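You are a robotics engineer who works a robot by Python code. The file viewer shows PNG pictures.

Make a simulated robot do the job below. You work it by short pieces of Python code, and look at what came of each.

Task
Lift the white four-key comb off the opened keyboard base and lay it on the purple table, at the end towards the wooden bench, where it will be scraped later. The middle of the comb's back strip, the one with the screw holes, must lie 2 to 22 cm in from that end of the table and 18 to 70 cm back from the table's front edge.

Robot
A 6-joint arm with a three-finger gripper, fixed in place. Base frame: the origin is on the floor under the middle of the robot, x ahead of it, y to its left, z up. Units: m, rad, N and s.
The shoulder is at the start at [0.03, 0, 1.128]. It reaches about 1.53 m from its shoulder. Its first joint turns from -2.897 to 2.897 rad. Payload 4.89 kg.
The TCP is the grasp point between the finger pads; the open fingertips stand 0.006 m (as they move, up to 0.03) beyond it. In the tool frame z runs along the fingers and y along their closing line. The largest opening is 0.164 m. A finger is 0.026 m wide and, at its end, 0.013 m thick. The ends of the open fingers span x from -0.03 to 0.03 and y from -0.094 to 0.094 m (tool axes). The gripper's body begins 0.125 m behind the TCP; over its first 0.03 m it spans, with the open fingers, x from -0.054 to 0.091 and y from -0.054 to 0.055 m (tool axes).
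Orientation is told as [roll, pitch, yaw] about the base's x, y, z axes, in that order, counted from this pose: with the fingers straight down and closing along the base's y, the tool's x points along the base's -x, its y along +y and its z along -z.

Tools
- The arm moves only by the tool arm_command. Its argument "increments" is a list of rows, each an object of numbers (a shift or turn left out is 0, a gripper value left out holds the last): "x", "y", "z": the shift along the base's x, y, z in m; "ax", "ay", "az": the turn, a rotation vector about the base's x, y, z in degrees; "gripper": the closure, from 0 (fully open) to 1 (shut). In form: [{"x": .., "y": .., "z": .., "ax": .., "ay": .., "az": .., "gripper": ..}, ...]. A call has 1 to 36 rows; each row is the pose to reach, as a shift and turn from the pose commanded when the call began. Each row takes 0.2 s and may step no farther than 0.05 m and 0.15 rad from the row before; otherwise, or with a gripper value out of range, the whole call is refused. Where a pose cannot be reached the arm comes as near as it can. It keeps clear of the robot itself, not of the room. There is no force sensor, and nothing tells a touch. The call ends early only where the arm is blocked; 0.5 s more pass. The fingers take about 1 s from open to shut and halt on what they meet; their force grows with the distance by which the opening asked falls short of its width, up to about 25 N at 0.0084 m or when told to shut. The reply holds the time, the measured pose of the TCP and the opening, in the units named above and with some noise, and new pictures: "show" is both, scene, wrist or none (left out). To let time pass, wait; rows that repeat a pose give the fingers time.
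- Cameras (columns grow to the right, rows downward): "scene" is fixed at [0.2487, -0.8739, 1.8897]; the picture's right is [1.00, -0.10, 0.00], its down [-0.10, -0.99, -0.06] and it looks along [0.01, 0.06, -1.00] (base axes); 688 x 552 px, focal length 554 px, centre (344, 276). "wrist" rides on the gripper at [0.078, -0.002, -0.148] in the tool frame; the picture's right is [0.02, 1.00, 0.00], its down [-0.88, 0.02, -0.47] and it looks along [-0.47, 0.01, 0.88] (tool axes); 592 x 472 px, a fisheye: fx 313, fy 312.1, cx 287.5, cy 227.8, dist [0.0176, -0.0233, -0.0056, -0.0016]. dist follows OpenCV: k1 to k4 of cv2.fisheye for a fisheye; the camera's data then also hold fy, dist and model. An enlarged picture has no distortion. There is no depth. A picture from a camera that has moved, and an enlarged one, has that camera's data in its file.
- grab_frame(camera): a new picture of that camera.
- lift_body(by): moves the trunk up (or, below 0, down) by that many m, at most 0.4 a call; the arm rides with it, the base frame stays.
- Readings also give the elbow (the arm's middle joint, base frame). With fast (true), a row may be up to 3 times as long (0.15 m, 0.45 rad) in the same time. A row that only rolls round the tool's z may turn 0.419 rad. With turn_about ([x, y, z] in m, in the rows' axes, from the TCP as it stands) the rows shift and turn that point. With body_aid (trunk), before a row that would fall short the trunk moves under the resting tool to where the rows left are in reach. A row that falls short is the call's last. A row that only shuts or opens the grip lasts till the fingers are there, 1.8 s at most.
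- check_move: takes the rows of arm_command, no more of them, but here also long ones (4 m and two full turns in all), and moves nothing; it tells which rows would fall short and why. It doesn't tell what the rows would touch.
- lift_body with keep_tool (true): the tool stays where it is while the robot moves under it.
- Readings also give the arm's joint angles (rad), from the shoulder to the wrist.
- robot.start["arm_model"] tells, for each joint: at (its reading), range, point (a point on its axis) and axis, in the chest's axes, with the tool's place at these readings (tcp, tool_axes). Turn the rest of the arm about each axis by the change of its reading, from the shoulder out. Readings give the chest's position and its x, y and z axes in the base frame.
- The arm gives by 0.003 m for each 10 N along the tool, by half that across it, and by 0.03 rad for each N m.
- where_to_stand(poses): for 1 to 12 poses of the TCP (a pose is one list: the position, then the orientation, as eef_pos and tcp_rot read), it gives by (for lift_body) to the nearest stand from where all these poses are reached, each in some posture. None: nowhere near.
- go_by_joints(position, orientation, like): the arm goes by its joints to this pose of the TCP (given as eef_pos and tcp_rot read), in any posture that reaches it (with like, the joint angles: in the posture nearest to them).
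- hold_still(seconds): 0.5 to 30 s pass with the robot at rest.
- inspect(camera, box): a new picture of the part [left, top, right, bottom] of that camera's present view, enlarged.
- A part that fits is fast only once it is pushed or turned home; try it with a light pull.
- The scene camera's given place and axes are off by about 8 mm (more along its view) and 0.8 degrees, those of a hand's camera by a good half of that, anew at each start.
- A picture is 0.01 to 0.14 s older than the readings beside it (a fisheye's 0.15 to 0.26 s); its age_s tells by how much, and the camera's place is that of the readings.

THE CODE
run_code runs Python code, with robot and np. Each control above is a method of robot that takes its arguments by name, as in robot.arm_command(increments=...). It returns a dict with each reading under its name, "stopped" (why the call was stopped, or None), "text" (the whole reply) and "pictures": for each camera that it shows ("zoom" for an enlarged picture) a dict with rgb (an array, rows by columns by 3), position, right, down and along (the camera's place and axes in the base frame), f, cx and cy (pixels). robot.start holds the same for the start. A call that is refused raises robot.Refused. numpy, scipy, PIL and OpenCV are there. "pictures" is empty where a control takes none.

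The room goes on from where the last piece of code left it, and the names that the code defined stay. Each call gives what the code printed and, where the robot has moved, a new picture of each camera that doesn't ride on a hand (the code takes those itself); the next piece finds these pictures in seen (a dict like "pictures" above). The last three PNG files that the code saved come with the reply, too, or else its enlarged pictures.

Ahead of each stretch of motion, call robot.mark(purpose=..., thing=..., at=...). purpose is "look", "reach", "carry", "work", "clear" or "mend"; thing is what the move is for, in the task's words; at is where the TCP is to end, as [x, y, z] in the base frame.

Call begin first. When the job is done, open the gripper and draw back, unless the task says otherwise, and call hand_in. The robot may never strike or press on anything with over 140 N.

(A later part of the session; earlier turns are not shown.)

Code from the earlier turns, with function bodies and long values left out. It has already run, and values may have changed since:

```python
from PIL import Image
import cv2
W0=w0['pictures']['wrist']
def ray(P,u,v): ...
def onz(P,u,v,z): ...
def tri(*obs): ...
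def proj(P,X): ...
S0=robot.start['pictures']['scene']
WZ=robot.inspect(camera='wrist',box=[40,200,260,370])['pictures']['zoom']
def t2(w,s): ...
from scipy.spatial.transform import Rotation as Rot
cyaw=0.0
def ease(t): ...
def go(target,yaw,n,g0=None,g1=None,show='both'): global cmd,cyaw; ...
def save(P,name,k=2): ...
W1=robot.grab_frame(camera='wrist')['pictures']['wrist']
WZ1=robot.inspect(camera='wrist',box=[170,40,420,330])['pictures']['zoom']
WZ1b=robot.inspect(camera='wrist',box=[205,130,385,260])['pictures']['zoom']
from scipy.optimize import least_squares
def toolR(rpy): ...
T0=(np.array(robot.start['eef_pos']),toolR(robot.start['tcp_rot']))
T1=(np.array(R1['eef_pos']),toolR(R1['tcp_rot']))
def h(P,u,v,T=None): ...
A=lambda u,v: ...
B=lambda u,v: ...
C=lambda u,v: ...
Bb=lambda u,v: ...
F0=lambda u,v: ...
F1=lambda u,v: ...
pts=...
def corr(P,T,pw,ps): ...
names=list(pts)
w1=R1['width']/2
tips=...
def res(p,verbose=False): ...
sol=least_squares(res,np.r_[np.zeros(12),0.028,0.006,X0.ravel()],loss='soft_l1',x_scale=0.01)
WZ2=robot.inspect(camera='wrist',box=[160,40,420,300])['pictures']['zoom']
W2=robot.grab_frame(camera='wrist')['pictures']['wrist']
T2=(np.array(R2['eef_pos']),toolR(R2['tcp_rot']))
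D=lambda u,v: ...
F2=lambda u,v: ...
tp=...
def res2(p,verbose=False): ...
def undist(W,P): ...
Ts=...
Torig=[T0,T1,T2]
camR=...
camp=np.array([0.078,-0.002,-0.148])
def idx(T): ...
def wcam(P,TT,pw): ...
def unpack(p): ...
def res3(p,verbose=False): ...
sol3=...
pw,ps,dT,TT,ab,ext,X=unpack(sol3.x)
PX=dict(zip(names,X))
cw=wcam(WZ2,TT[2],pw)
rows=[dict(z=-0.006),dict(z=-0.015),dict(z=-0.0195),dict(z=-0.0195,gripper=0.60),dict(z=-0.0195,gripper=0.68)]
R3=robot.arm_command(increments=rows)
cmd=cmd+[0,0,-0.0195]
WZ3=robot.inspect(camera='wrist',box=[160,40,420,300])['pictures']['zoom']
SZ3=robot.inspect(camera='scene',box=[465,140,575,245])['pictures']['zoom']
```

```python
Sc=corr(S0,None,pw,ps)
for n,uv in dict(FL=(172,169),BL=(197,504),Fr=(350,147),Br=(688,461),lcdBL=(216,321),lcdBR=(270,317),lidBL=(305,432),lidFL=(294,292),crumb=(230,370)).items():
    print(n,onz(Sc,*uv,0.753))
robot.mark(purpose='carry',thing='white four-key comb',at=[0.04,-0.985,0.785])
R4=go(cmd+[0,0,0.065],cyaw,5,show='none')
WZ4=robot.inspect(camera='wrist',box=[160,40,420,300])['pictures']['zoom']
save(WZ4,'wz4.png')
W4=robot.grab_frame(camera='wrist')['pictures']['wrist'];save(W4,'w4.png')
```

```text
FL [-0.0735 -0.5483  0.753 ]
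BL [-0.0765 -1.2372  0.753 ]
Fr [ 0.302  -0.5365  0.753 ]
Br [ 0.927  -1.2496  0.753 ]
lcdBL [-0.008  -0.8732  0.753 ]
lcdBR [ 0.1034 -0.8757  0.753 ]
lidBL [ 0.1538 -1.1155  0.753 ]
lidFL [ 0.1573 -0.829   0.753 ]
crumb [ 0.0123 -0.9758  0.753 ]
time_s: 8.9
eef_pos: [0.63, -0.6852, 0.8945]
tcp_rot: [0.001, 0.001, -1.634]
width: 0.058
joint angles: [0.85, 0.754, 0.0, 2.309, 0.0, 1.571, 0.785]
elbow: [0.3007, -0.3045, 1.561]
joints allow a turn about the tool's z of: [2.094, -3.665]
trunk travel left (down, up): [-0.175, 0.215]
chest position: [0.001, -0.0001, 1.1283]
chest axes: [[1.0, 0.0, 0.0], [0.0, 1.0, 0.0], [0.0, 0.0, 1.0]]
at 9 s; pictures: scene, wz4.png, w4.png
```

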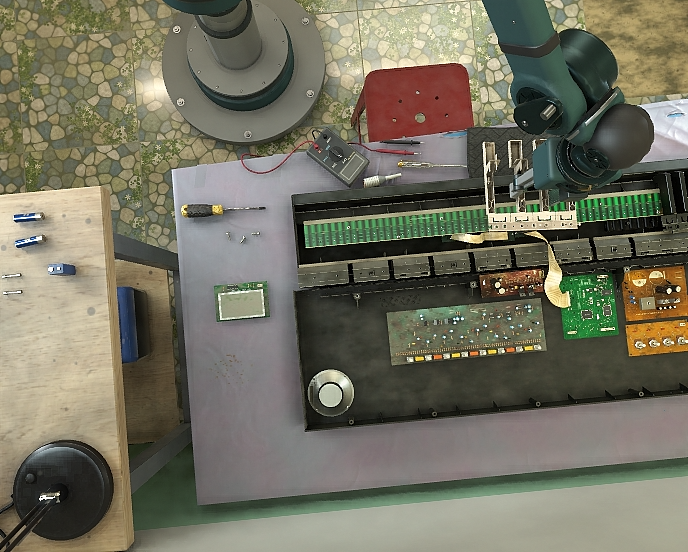

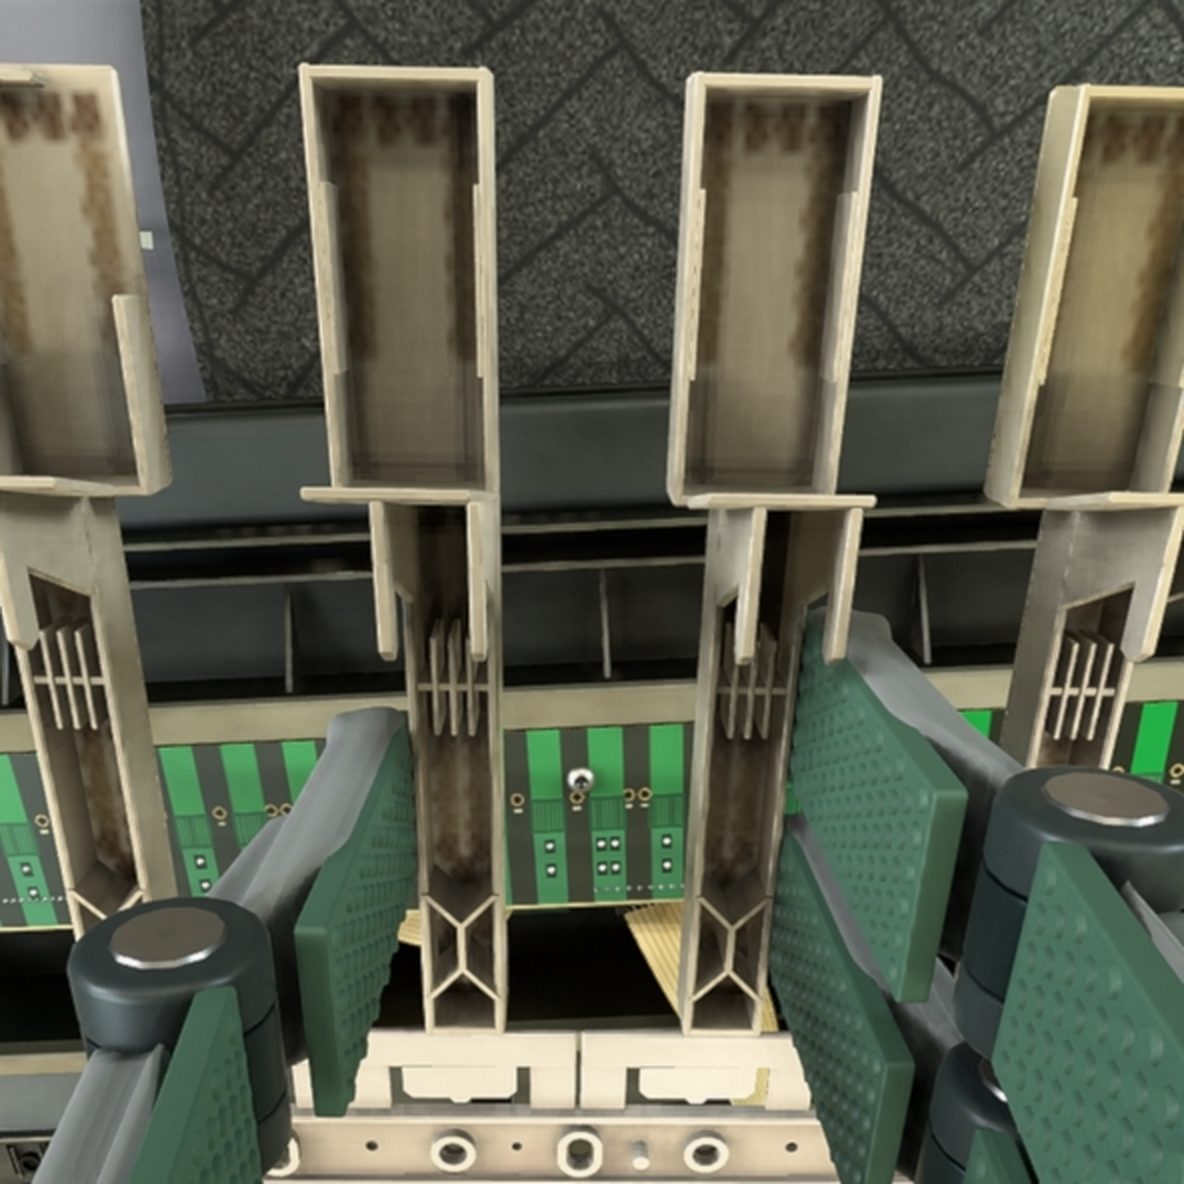

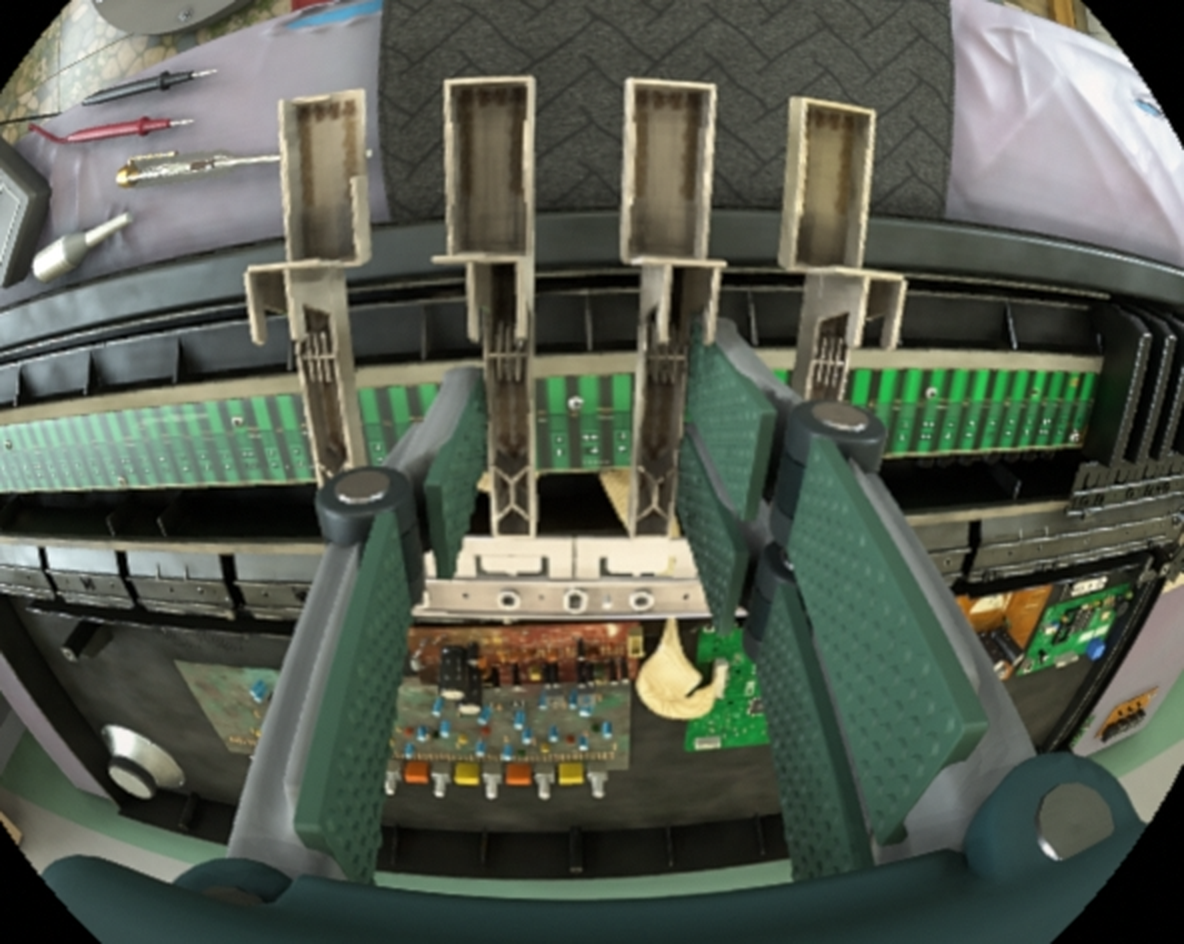

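```python
Zc=robot.inspect(camera='scene',box=[180,300,310,440])['pictures']['zoom'];save(Zc,'zc.png')
print(robot.check_move(increments=[dict(x=-0.593,y=-0.33,z=0,az=3.7),dict(x=-0.593,y=-0.33,z=-0.11,az=3.7)])['text'])
```

```text
every row is in reach
at 9 s; pictures: scene, zc.png
```

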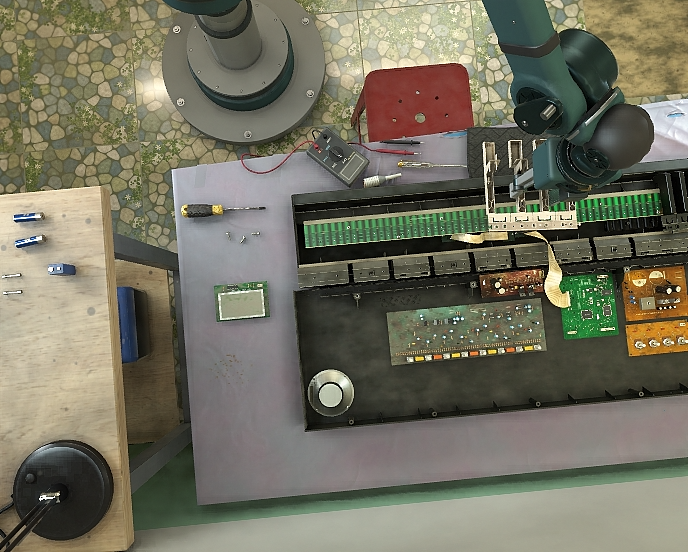

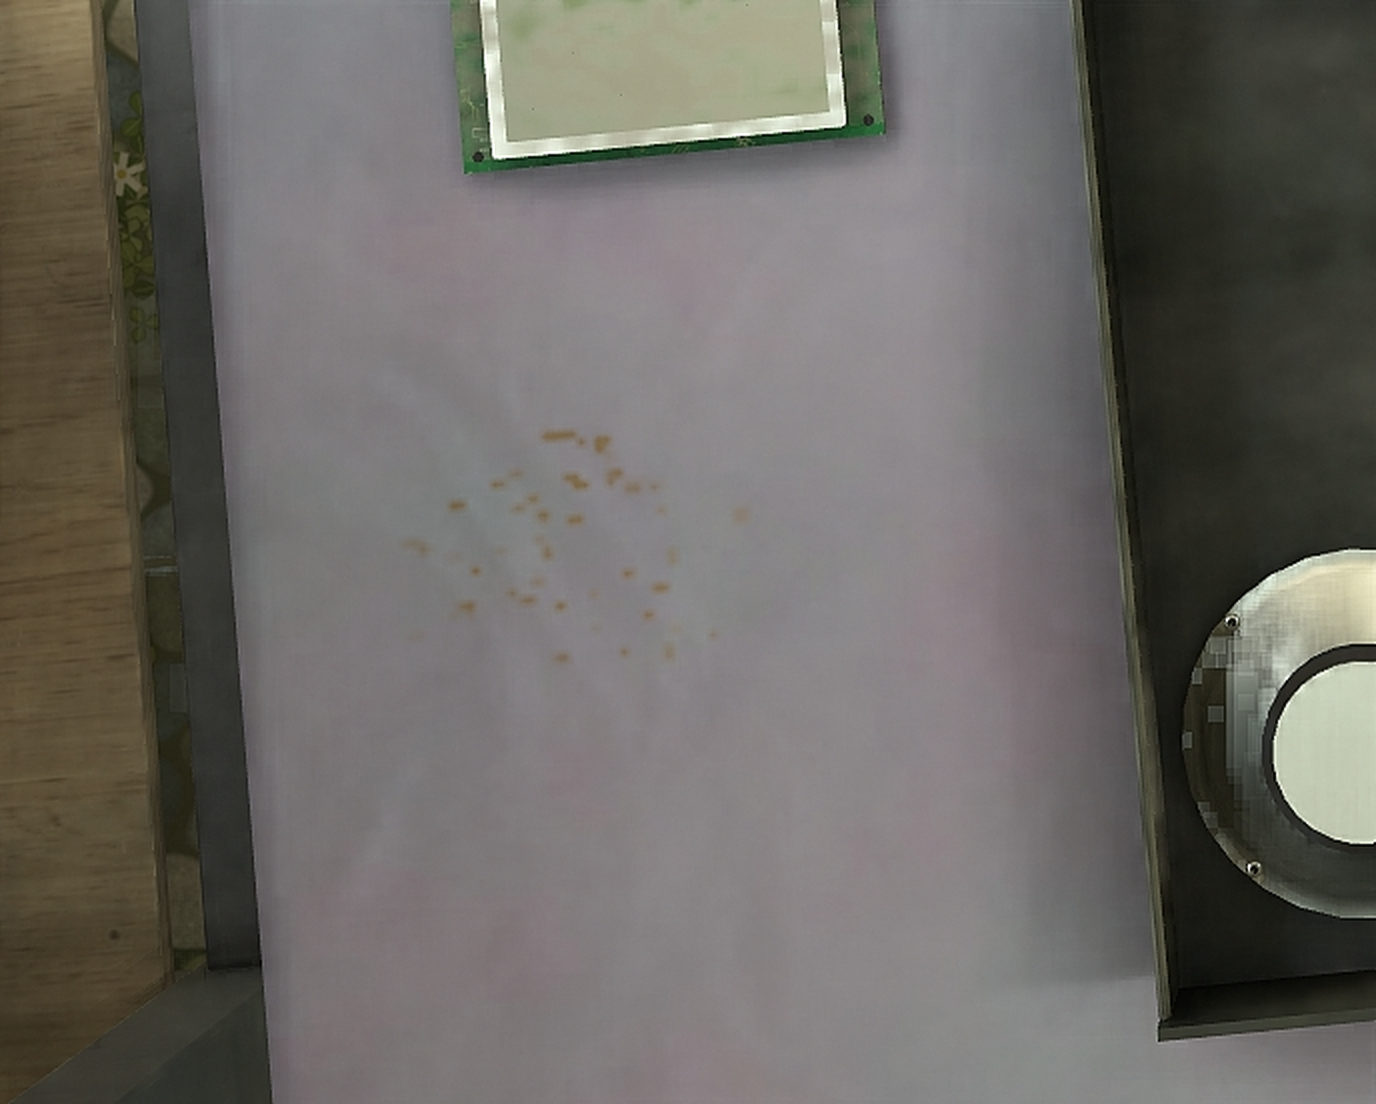

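```python
robot.mark(purpose='carry',thing='white four-key comb',at=[0.036,-1.01,0.785])
tg=np.array([0.036,-1.01,0.875]);d=tg-cmd;n=22;rows=[]
for i in range(1,n+1):
    t=i/n;s=ease(t)
    rows.append(dict(x=float(d[0]*s),y=float(d[1]*s),z=float(d[2]*s+0.035*np.sin(np.pi*t)),az=float((-90-cyaw)*s)))
R5=robot.arm_command(increments=rows);print(R5['text']);cmd=tg;cyaw=-90
W5=robot.grab_frame(camera='wrist')['pictures']['wrist'];save(W5,'w5.png')
WZ5=robot.inspect(camera='wrist',box=[150,0,440,300])['pictures']['zoom'];save(WZ5,'wz5.png')
```

```text
time_s: 13.7
eef_pos: [0.0363, -1.0105, 0.8742]
tcp_rot: [-0.004, -0.003, -1.576]
width: 0.058
joint angles: [1.564, 0.908, 0.0, 2.199, -0.003, 1.567, 0.014]
elbow: [0.0357, -0.4659, 1.4973]
joints allow a turn about the tool's z of: [2.967, -2.967]
trunk travel left (down, up): [-0.175, 0.215]
chest position: [0.001, -0.0002, 1.1283]
chest axes: [[1.0, -0.0001, 0.0], [0.0001, 1.0, 0.0001], [0.0, -0.0001, 1.0]]
at 14 s; pictures: scene, w5.png, wz5.png
```

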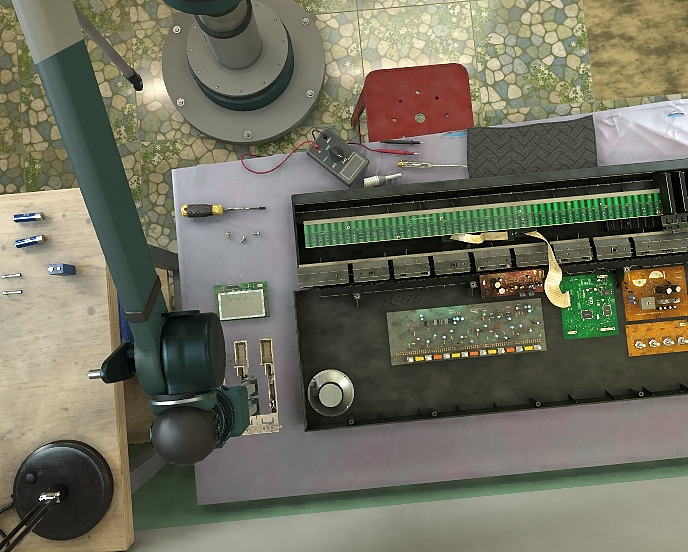

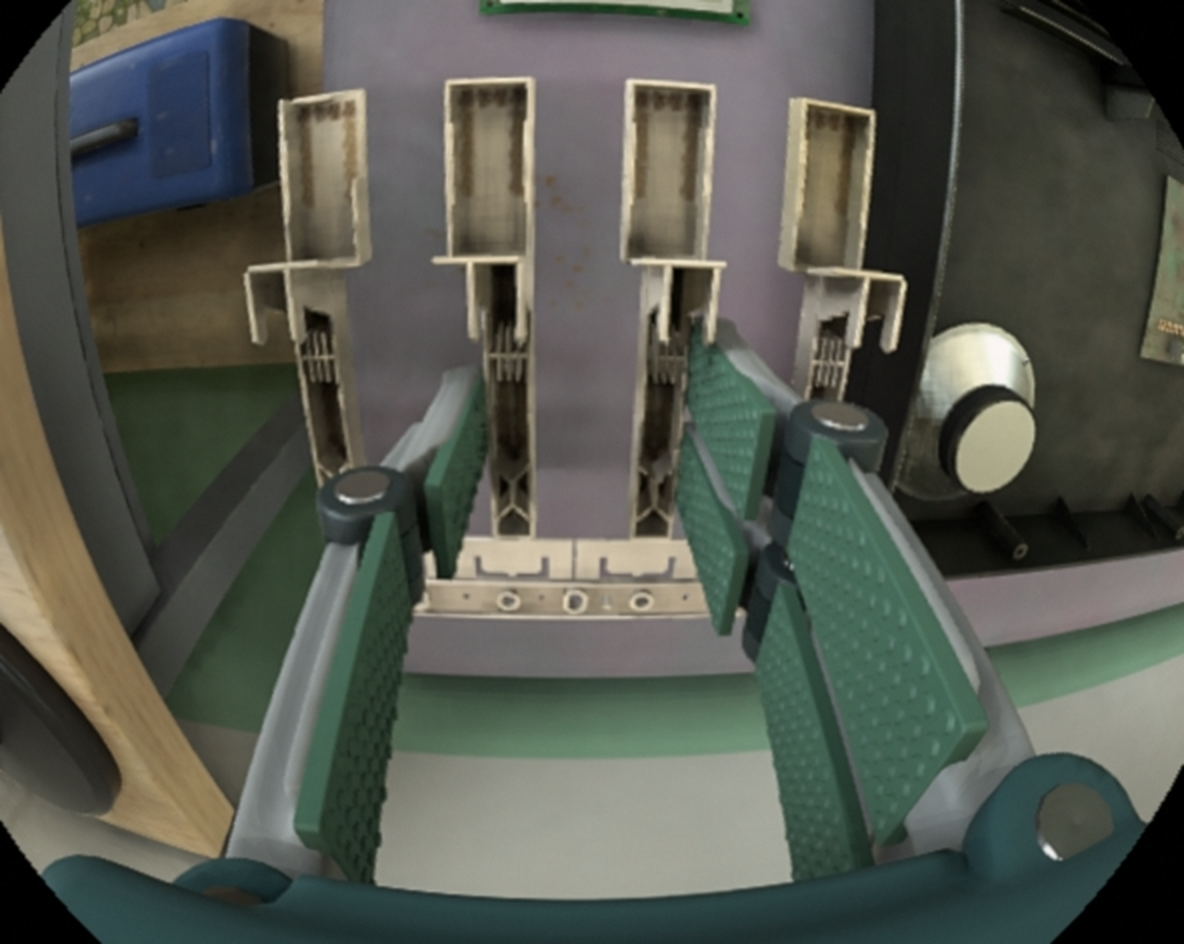

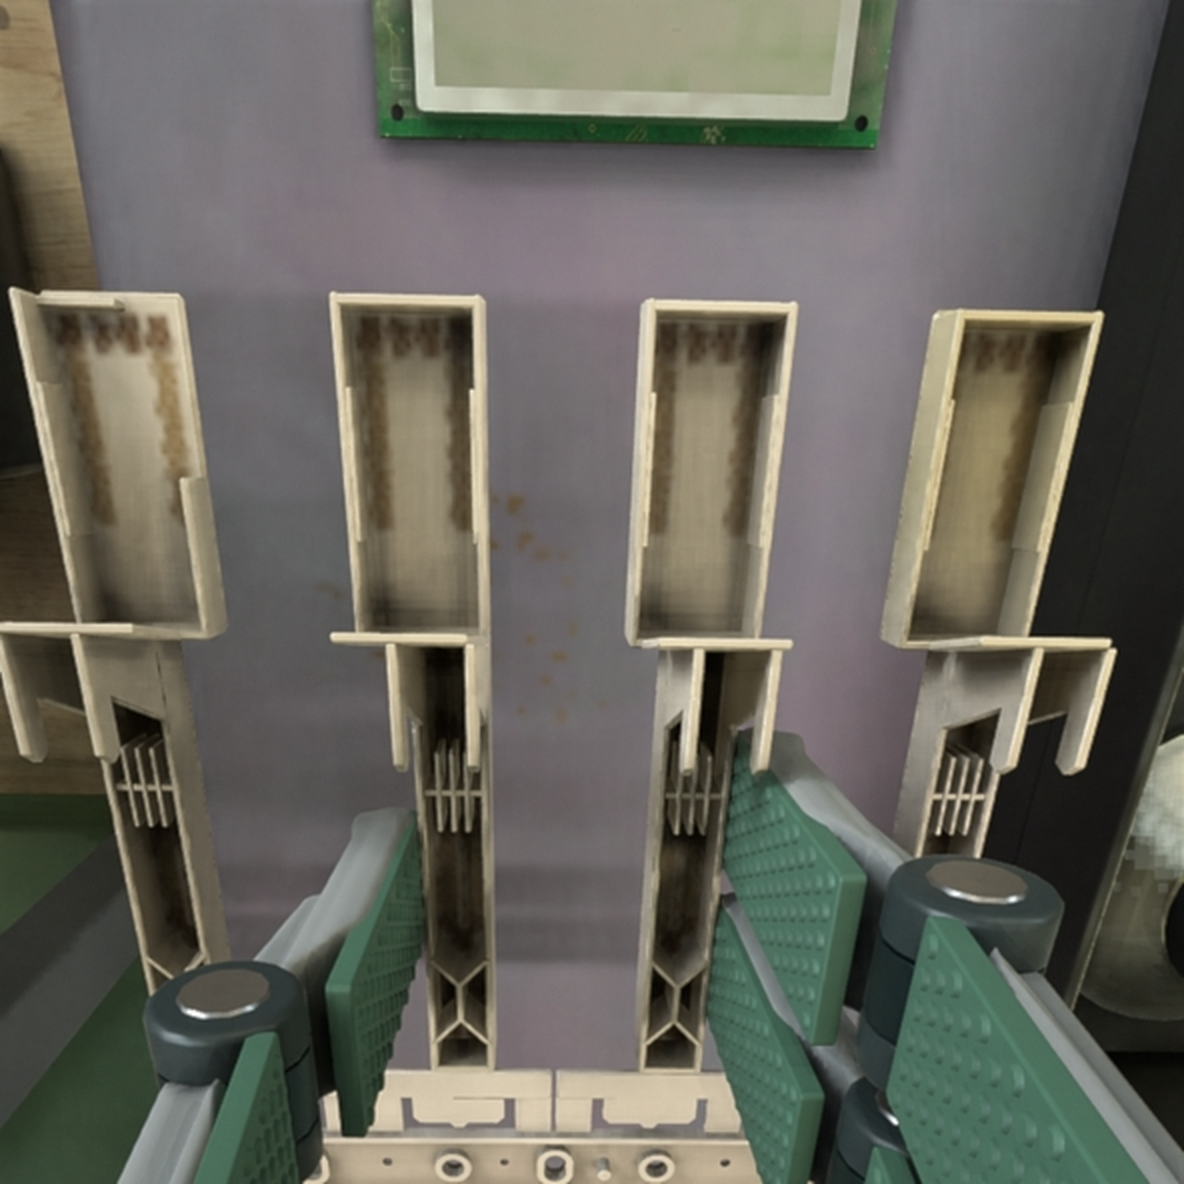

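```python
T5=((np.array(R5['eef_pos'])+cmd)/2,toolR((np.array(R5['tcp_rot'])+[0,0,-np.pi/2])/2))
c5=wcam(WZ5,T5,pw);cz=corr(Zc,None,pw,ps);f5=wcam(W5,T5,pw)
pp={'s1':((515,504),(602,443)),'s2':((525,541),(615,476)),'s3':((559,657),(661,587)),'s4':((546,681),(649,614)),'s5':((521,711),(625,652)),'s6':((561,715),(669,653)),'s7':((328,589),(416,547)),'h1':((398,112),(478,157)),'h2':((861,123),(868,120))}
for k,(a,b) in pp.items(): print(k,*tri((c5,a[0]/2-.5,a[1]/2-.5),(cz,b[0]/2-.5,b[1]/2-.5)))
for z in (0.745,0.75,0.755,0.76):
    a=np.array([onz(c5,v[0][0]/2-.5,v[0][1]/2-.5,z) for v in pp.values()]);b=np.array([onz(cz,v[1][0]/2-.5,v[1][1]/2-.5,z) for v in pp.values()])
    print(z,'holes',np.linalg.norm(a[-1]-a[-2]),np.linalg.norm(b[-1]-b[-2]),'stains',np.linalg.norm(a[:7]-a[:7].mean(0)),np.linalg.norm(b[:7]-b[:7].mean(0)),(a-b).mean(0))
for n,uv in dict(edgeL=(52,0),edgeL2=(100,285),lidbot=(1168,0),lidbot2=(1100,305),lcd=(630,146)).items(): print(n,onz(c5,uv[0]/2,uv[1]/2,0.753))
print('back',onz(f5,290,338,0.753))
print('lid corner',tri((f5,950/2,200/2),(cz,1103/2,330/2)))
```

```text
s1 [ 0.022  -0.9482  0.7493] [0.000309806410356017, 0.0003098064103561107]
s2 [ 0.0246 -0.9571  0.7486] [0.0002969860478984694, 0.0002969860478985657]
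s3 [ 0.0341 -0.9871  0.7484] [0.00021805642397486254, 0.00021805642397522014]
s4 [ 0.0305 -0.9937  0.7488] [0.00021655427437958848, 0.00021655427437952728]
s5 [ 0.0232 -1.003   0.7468] [0.0003843000161923557, 0.00038430001619251203]
s6 [ 0.0348 -1.0041  0.7471] [0.0006091900088815904, 0.0006091900088820296]
s7 [-0.0337 -0.9726  0.7273] [3.5924198878261004e-05, 3.592419887817176e-05]
h1 [-0.0027 -0.8711  0.7556] [8.256395556520688e-05, 8.256395556509881e-05]
h2 [ 0.0988 -0.8709  0.7529] [0.00044538185051833996, 0.0004453818505184954]
0.745 holes 0.10466884490423854 0.10292526081071139 stains 0.07792964180454166 0.07688447697639407 [ 0.0009  0.0009 -0.    ]
0.75 holes 0.10276291668466901 0.1024797241265412 stains 0.07651061111215068 0.07655166407248291 [0.    0.001 0.   ]
0.755 holes 0.10085698846509945 0.10203418744237097 stains 0.07509158041975972 0.0762188511685718 [-0.0009  0.001   0.    ]
0.76 holes 0.09895106024552991 0.10158865075820081 stains 0.07367254972736874 0.07588603826466071 [-0.0018  0.0011  0.    ]
edgeL [-0.0741 -0.8539  0.753 ]
edgeL2 [-0.0745 -0.903   0.753 ]
lidbot [ 0.16   -0.8497  0.753 ]
lidbot2 [ 0.1612 -0.9029  0.753 ]
lcd [ 0.0481 -0.8756  0.753 ]
back [ 0.0402 -1.2339  0.753 ]
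lid corner (array([ 0.1612, -0.9328,  0.8219]), [0.004456447191572087, 0.004456447191572469])
at 14 s; pictures: none, as the robot has not moved
```

```python
robot.mark(purpose='carry',thing='white four-key comb',at=[0.038,-1.01,0.783])
R6=go([0.038,-1.01,0.783],-90,8,show='none')
WZ6=robot.inspect(camera='wrist',box=[160,40,420,300])['pictures']['zoom'];save(WZ6,'wz6.png')
g=lambda P:cv2.cvtColor(P['rgb'],cv2.COLOR_RGB2GRAY)
Image.fromarray(np.dstack([g(WZ3),g(WZ6),g(WZ6)])).resize((1184,1184)).save('cmp36.png')
WZ6b=robot.inspect(camera='wrist',box=[150,0,440,300])['pictures']['zoom'];save(WZ6b,'wz6b.png')
```

```text
time_s: 15.5
eef_pos: [0.038, -1.0095, 0.7827]
tcp_rot: [-0.002, 0.004, -1.568]
width: 0.058
joint angles: [1.562, 1.009, 0.0, 2.295, -0.002, 1.574, 0.005]
elbow: [0.0323, -0.5016, 1.445]
joints allow a turn about the tool's z of: [2.967, -2.967]
trunk travel left (down, up): [-0.175, 0.215]
chest position: [0.001, -0.0002, 1.1283]
chest axes: [[1.0, 0.0, 0.0], [0.0, 1.0, 0.0001], [0.0, -0.0001, 1.0]]
at 16 s; pictures: scene, wz6.png, cmp36.png, wz6b.png
```

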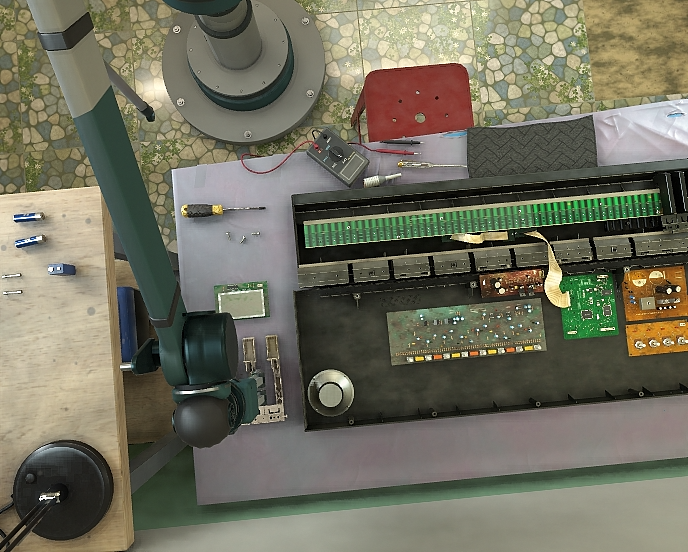

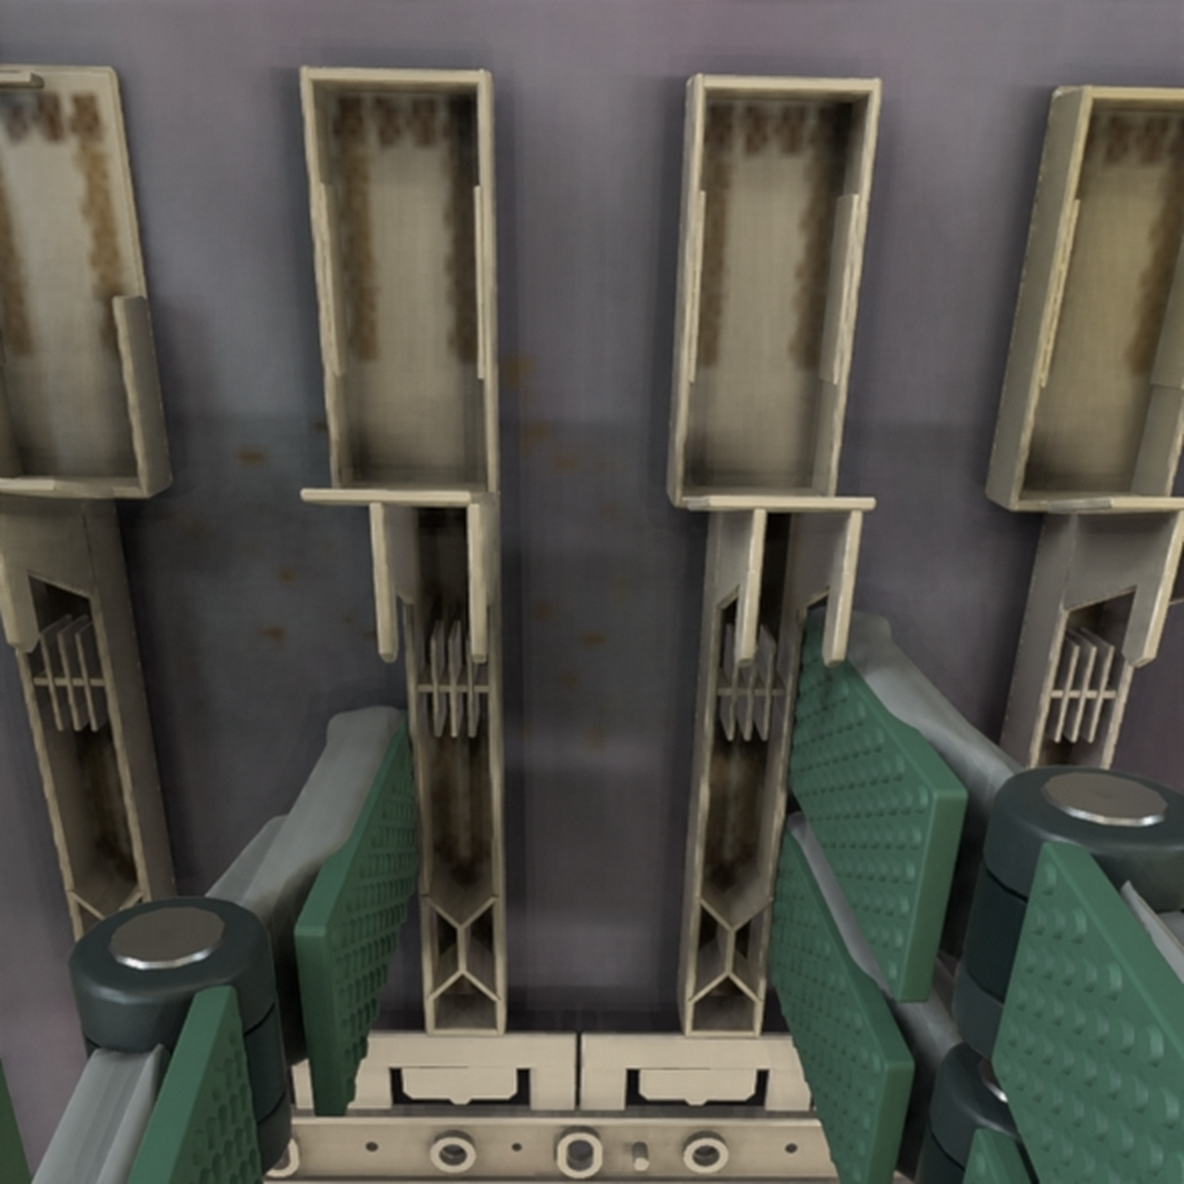

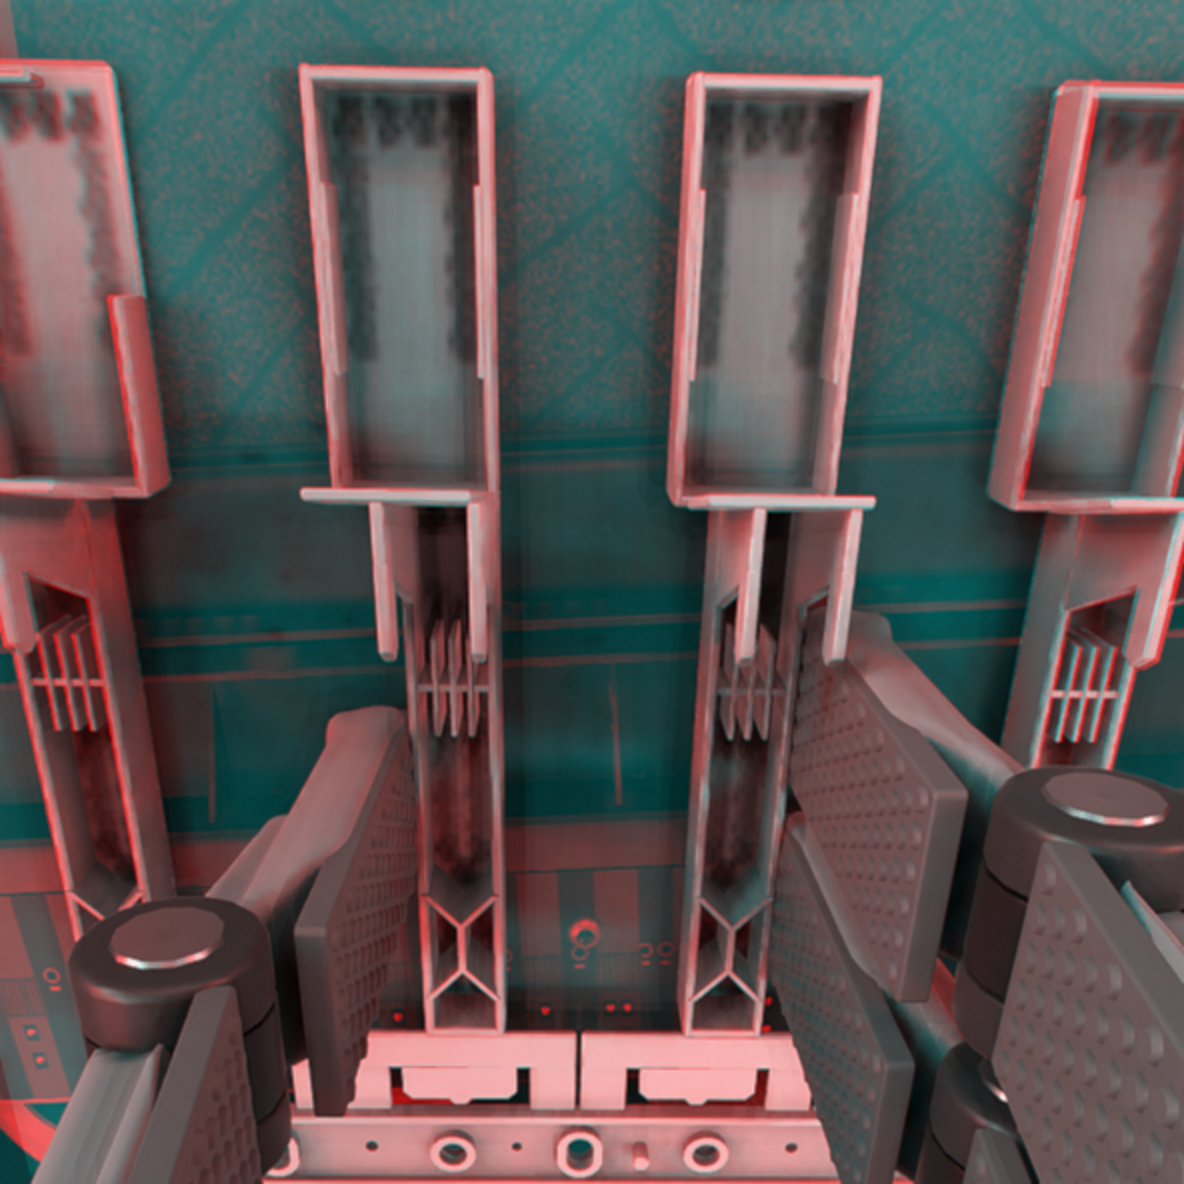

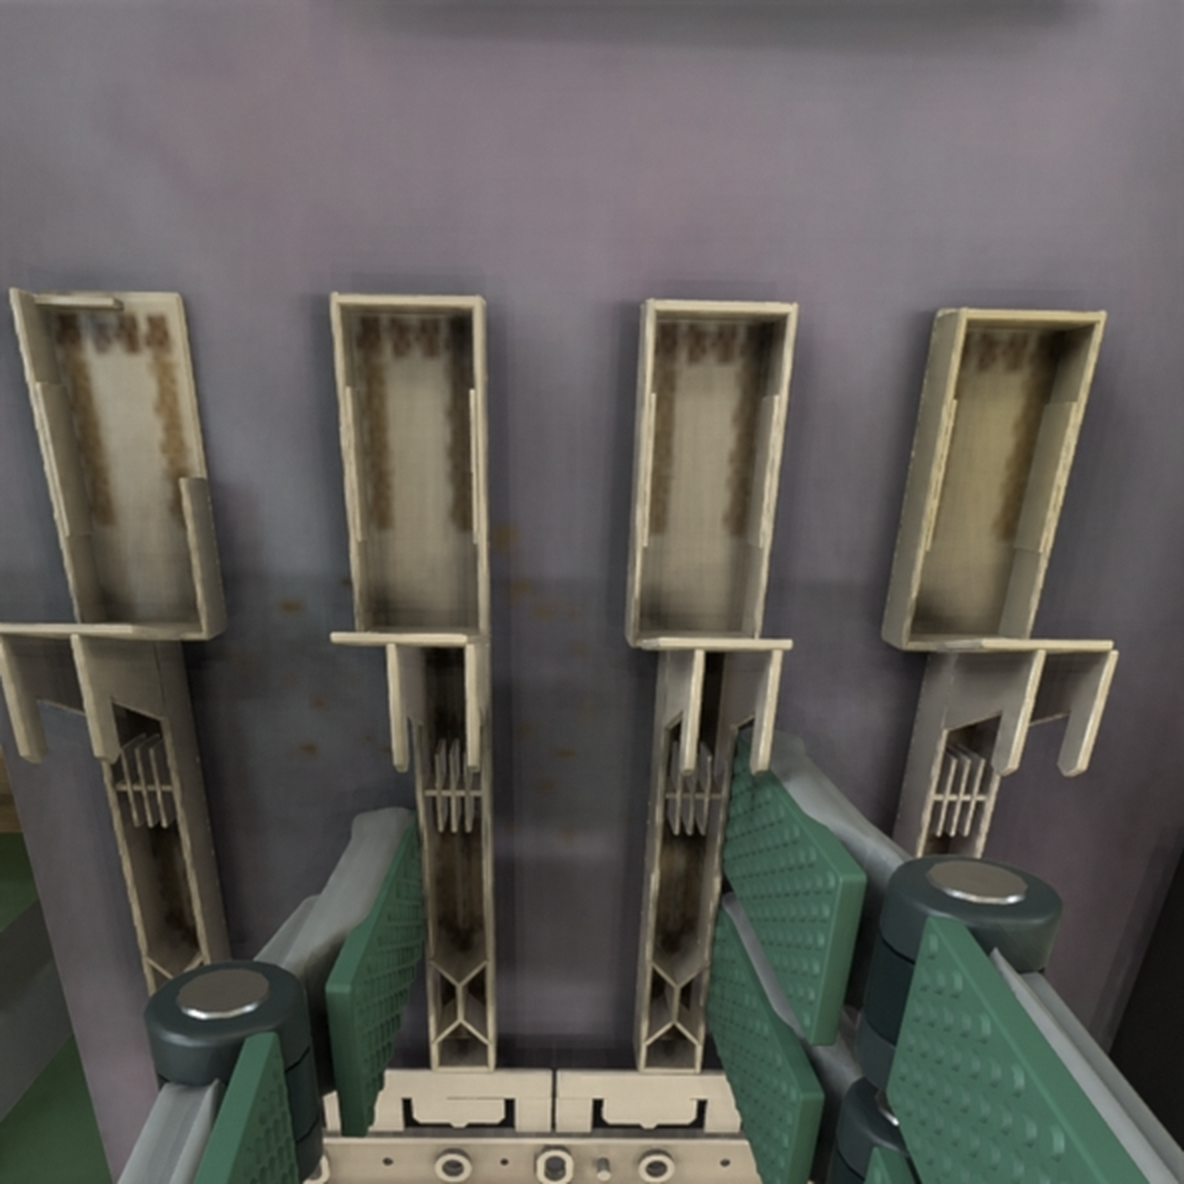

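```python
T6=((np.array(R6['eef_pos'])+cmd)/2,toolR((np.array(R6['tcp_rot'])+[0,0,-np.pi/2])/2))
c6=wcam(WZ6,T6,pw)
q={'s1':((515,504),(517,370),(602,443)),'s2':((525,541),(535,432),(615,476)),'s3':((559,657),(593,638),(661,587)),'s4':((546,681),(570,679),(649,614)),'s6':((561,715),(595,740),(669,653)),'s8':((530,639),(545,609),(628,573)),
's9':((380,657),(273,633),(466,608)),'s10':((330,589),None,None),'s11':(None,(251,456),(457,505)),'s12':(None,(287,575),(476,571))}
for k,(a,b,c) in q.items():
    ob=[(P,u[0]/2-.5,u[1]/2-.5) for P,u in((c5,a),(c6,b),(cz,c)) if u]
    if len(ob)>1: print(k,*tri(*ob), tri(*ob[:2])[0])
# table edge x from the two wrist views
c6b=wcam(WZ6b,T6,pw)
for z in (0.745,0.748,0.751,0.754):
    print(z,[round(onz(c5,u/2,v/2,z)[0],4) for u,v in((52,0),(100,285))],[round(onz(c6b,u/2,v/2,z)[0],4) for u,v in((20,832),(113,1183))],
      'dist s11-s3',np.linalg.norm(onz(c6,251/2,456/2,z)-onz(c6,593/2,638/2,z)),np.linalg.norm(onz(cz,457/2,505/2,z)-onz(cz,661/2,587/2,z)))
```

```text
s1 [ 0.0235 -0.9476  0.7562] [0.0013059884946209086, 0.0014680961190343634, 0.0004828179031433382] [ 0.022  -0.9503  0.7127]
s2 [ 0.0259 -0.9563  0.7538] [0.0011632570391335092, 0.0017075869033038734, 0.0008333679099653074] [ 0.0253 -0.9594  0.7206]
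s3 [ 0.035  -0.9864  0.7507] [0.0008148893341128071, 0.0014785104742753474, 0.0008172606172196823] [ 0.0354 -0.9871  0.7465]
s4 [ 0.0314 -0.9931  0.7506] [0.0007956247248328702, 0.0015628717684698077, 0.0008816696014223845] [ 0.0318 -0.9941  0.7458]
s6 [ 0.0357 -1.0034  0.7498] [0.000814004691708117, 0.0014560807096859504, 0.0011727085030219585] [ 0.0361 -1.0022  0.752 ]
s8 [ 0.0271 -0.9817  0.7517] [0.0010685397273830848, 0.001834162692276984, 0.001061466501224972] [ 0.0274 -0.9824  0.7468]
s9 [-0.0174 -0.9889  0.7404] [0.0003235577789611383, 0.0015144720161287873, 0.001413441657100636] [-0.019  -0.9917  0.7295]
s11 [-0.0211 -0.963   0.7263] [0.0011552937879439381, 0.0011552937879437339] [-0.0211 -0.963   0.7263]
s12 [-0.0139 -0.9792  0.7408] [0.001355593537109239, 0.001355593537109131] [-0.0139 -0.9792  0.7408]
0.745 [np.float64(-0.0772), np.float64(-0.0776)] [np.float64(-0.076), np.float64(-0.0759)] dist s11-s3 0.05825000539263113 0.05769417544471746
0.748 [np.float64(-0.076), np.float64(-0.0764)] [np.float64(-0.0742), np.float64(-0.0741)] dist s11-s3 0.05729560575188436 0.05754432959684044
0.751 [np.float64(-0.0748), np.float64(-0.0753)] [np.float64(-0.0725), np.float64(-0.0723)] dist s11-s3 0.056341206111137604 0.05739448374896345
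0.754 [np.float64(-0.0737), np.float64(-0.0741)] [np.float64(-0.0707), np.float64(-0.0706)] dist s11-s3 0.055386806470390834 0.05724463790108641
at 16 s; pictures: none, as the robot has not moved
```

```python
robot.mark(purpose='carry',thing='white four-key comb',at=[0.038,-1.01,0.780])
r=robot.arm_command(increments=[dict(z=-0.003)]);print(r['eef_pos'],r['width']);cmd=cmd+[0,0,-0.003]
robot.mark(purpose='clear',thing='white four-key comb',at=[0.038,-0.97,0.95])
rows=[dict(gripper=0.53),dict(z=0.008),dict(z=0.028),dict(z=0.058),dict(z=0.092,y=0.005,gripper=0.42),dict(z=0.123,y=0.015,gripper=0.26),dict(z=0.148,y=0.027,gripper=0.1),dict(z=0.164,y=0.036,gripper=0.0),dict(z=0.17,y=0.04,gripper=0.0)]
R7=robot.arm_command(increments=rows);print(R7['text']);cmd=cmd+[0,0.04,0.17]
W7=robot.grab_frame(camera='wrist')['pictures']['wrist'];save(W7,'w7.png')
WZ7=robot.inspect(camera='wrist',box=[160,100,420,340])['pictures']['zoom'];save(WZ7,'wz7.png')
SZ7=robot.inspect(camera='scene',box=[160,270,340,470])['pictures']['zoom'];save(SZ7,'sz7.png')
```

```text
[0.0379, -1.0098, 0.784] 0.058
time_s: 18.9
eef_pos: [0.0384, -0.969, 0.9504]
tcp_rot: [-0.003, -0.005, -1.568]
width: 0.1636
joint angles: [1.562, 0.773, 0.0, 2.162, -0.002, 1.566, 0.005]
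elbow: [0.032, -0.4115, 1.5542]
joints allow a turn about the tool's z of: [2.967, -2.967]
trunk travel left (down, up): [-0.175, 0.215]
chest position: [0.001, -0.0001, 1.1283]
chest axes: [[1.0, 0.0, 0.0], [0.0, 1.0, 0.0], [0.0, 0.0, 1.0]]
at 19 s; pictures: scene, w7.png, wz7.png, sz7.png
```

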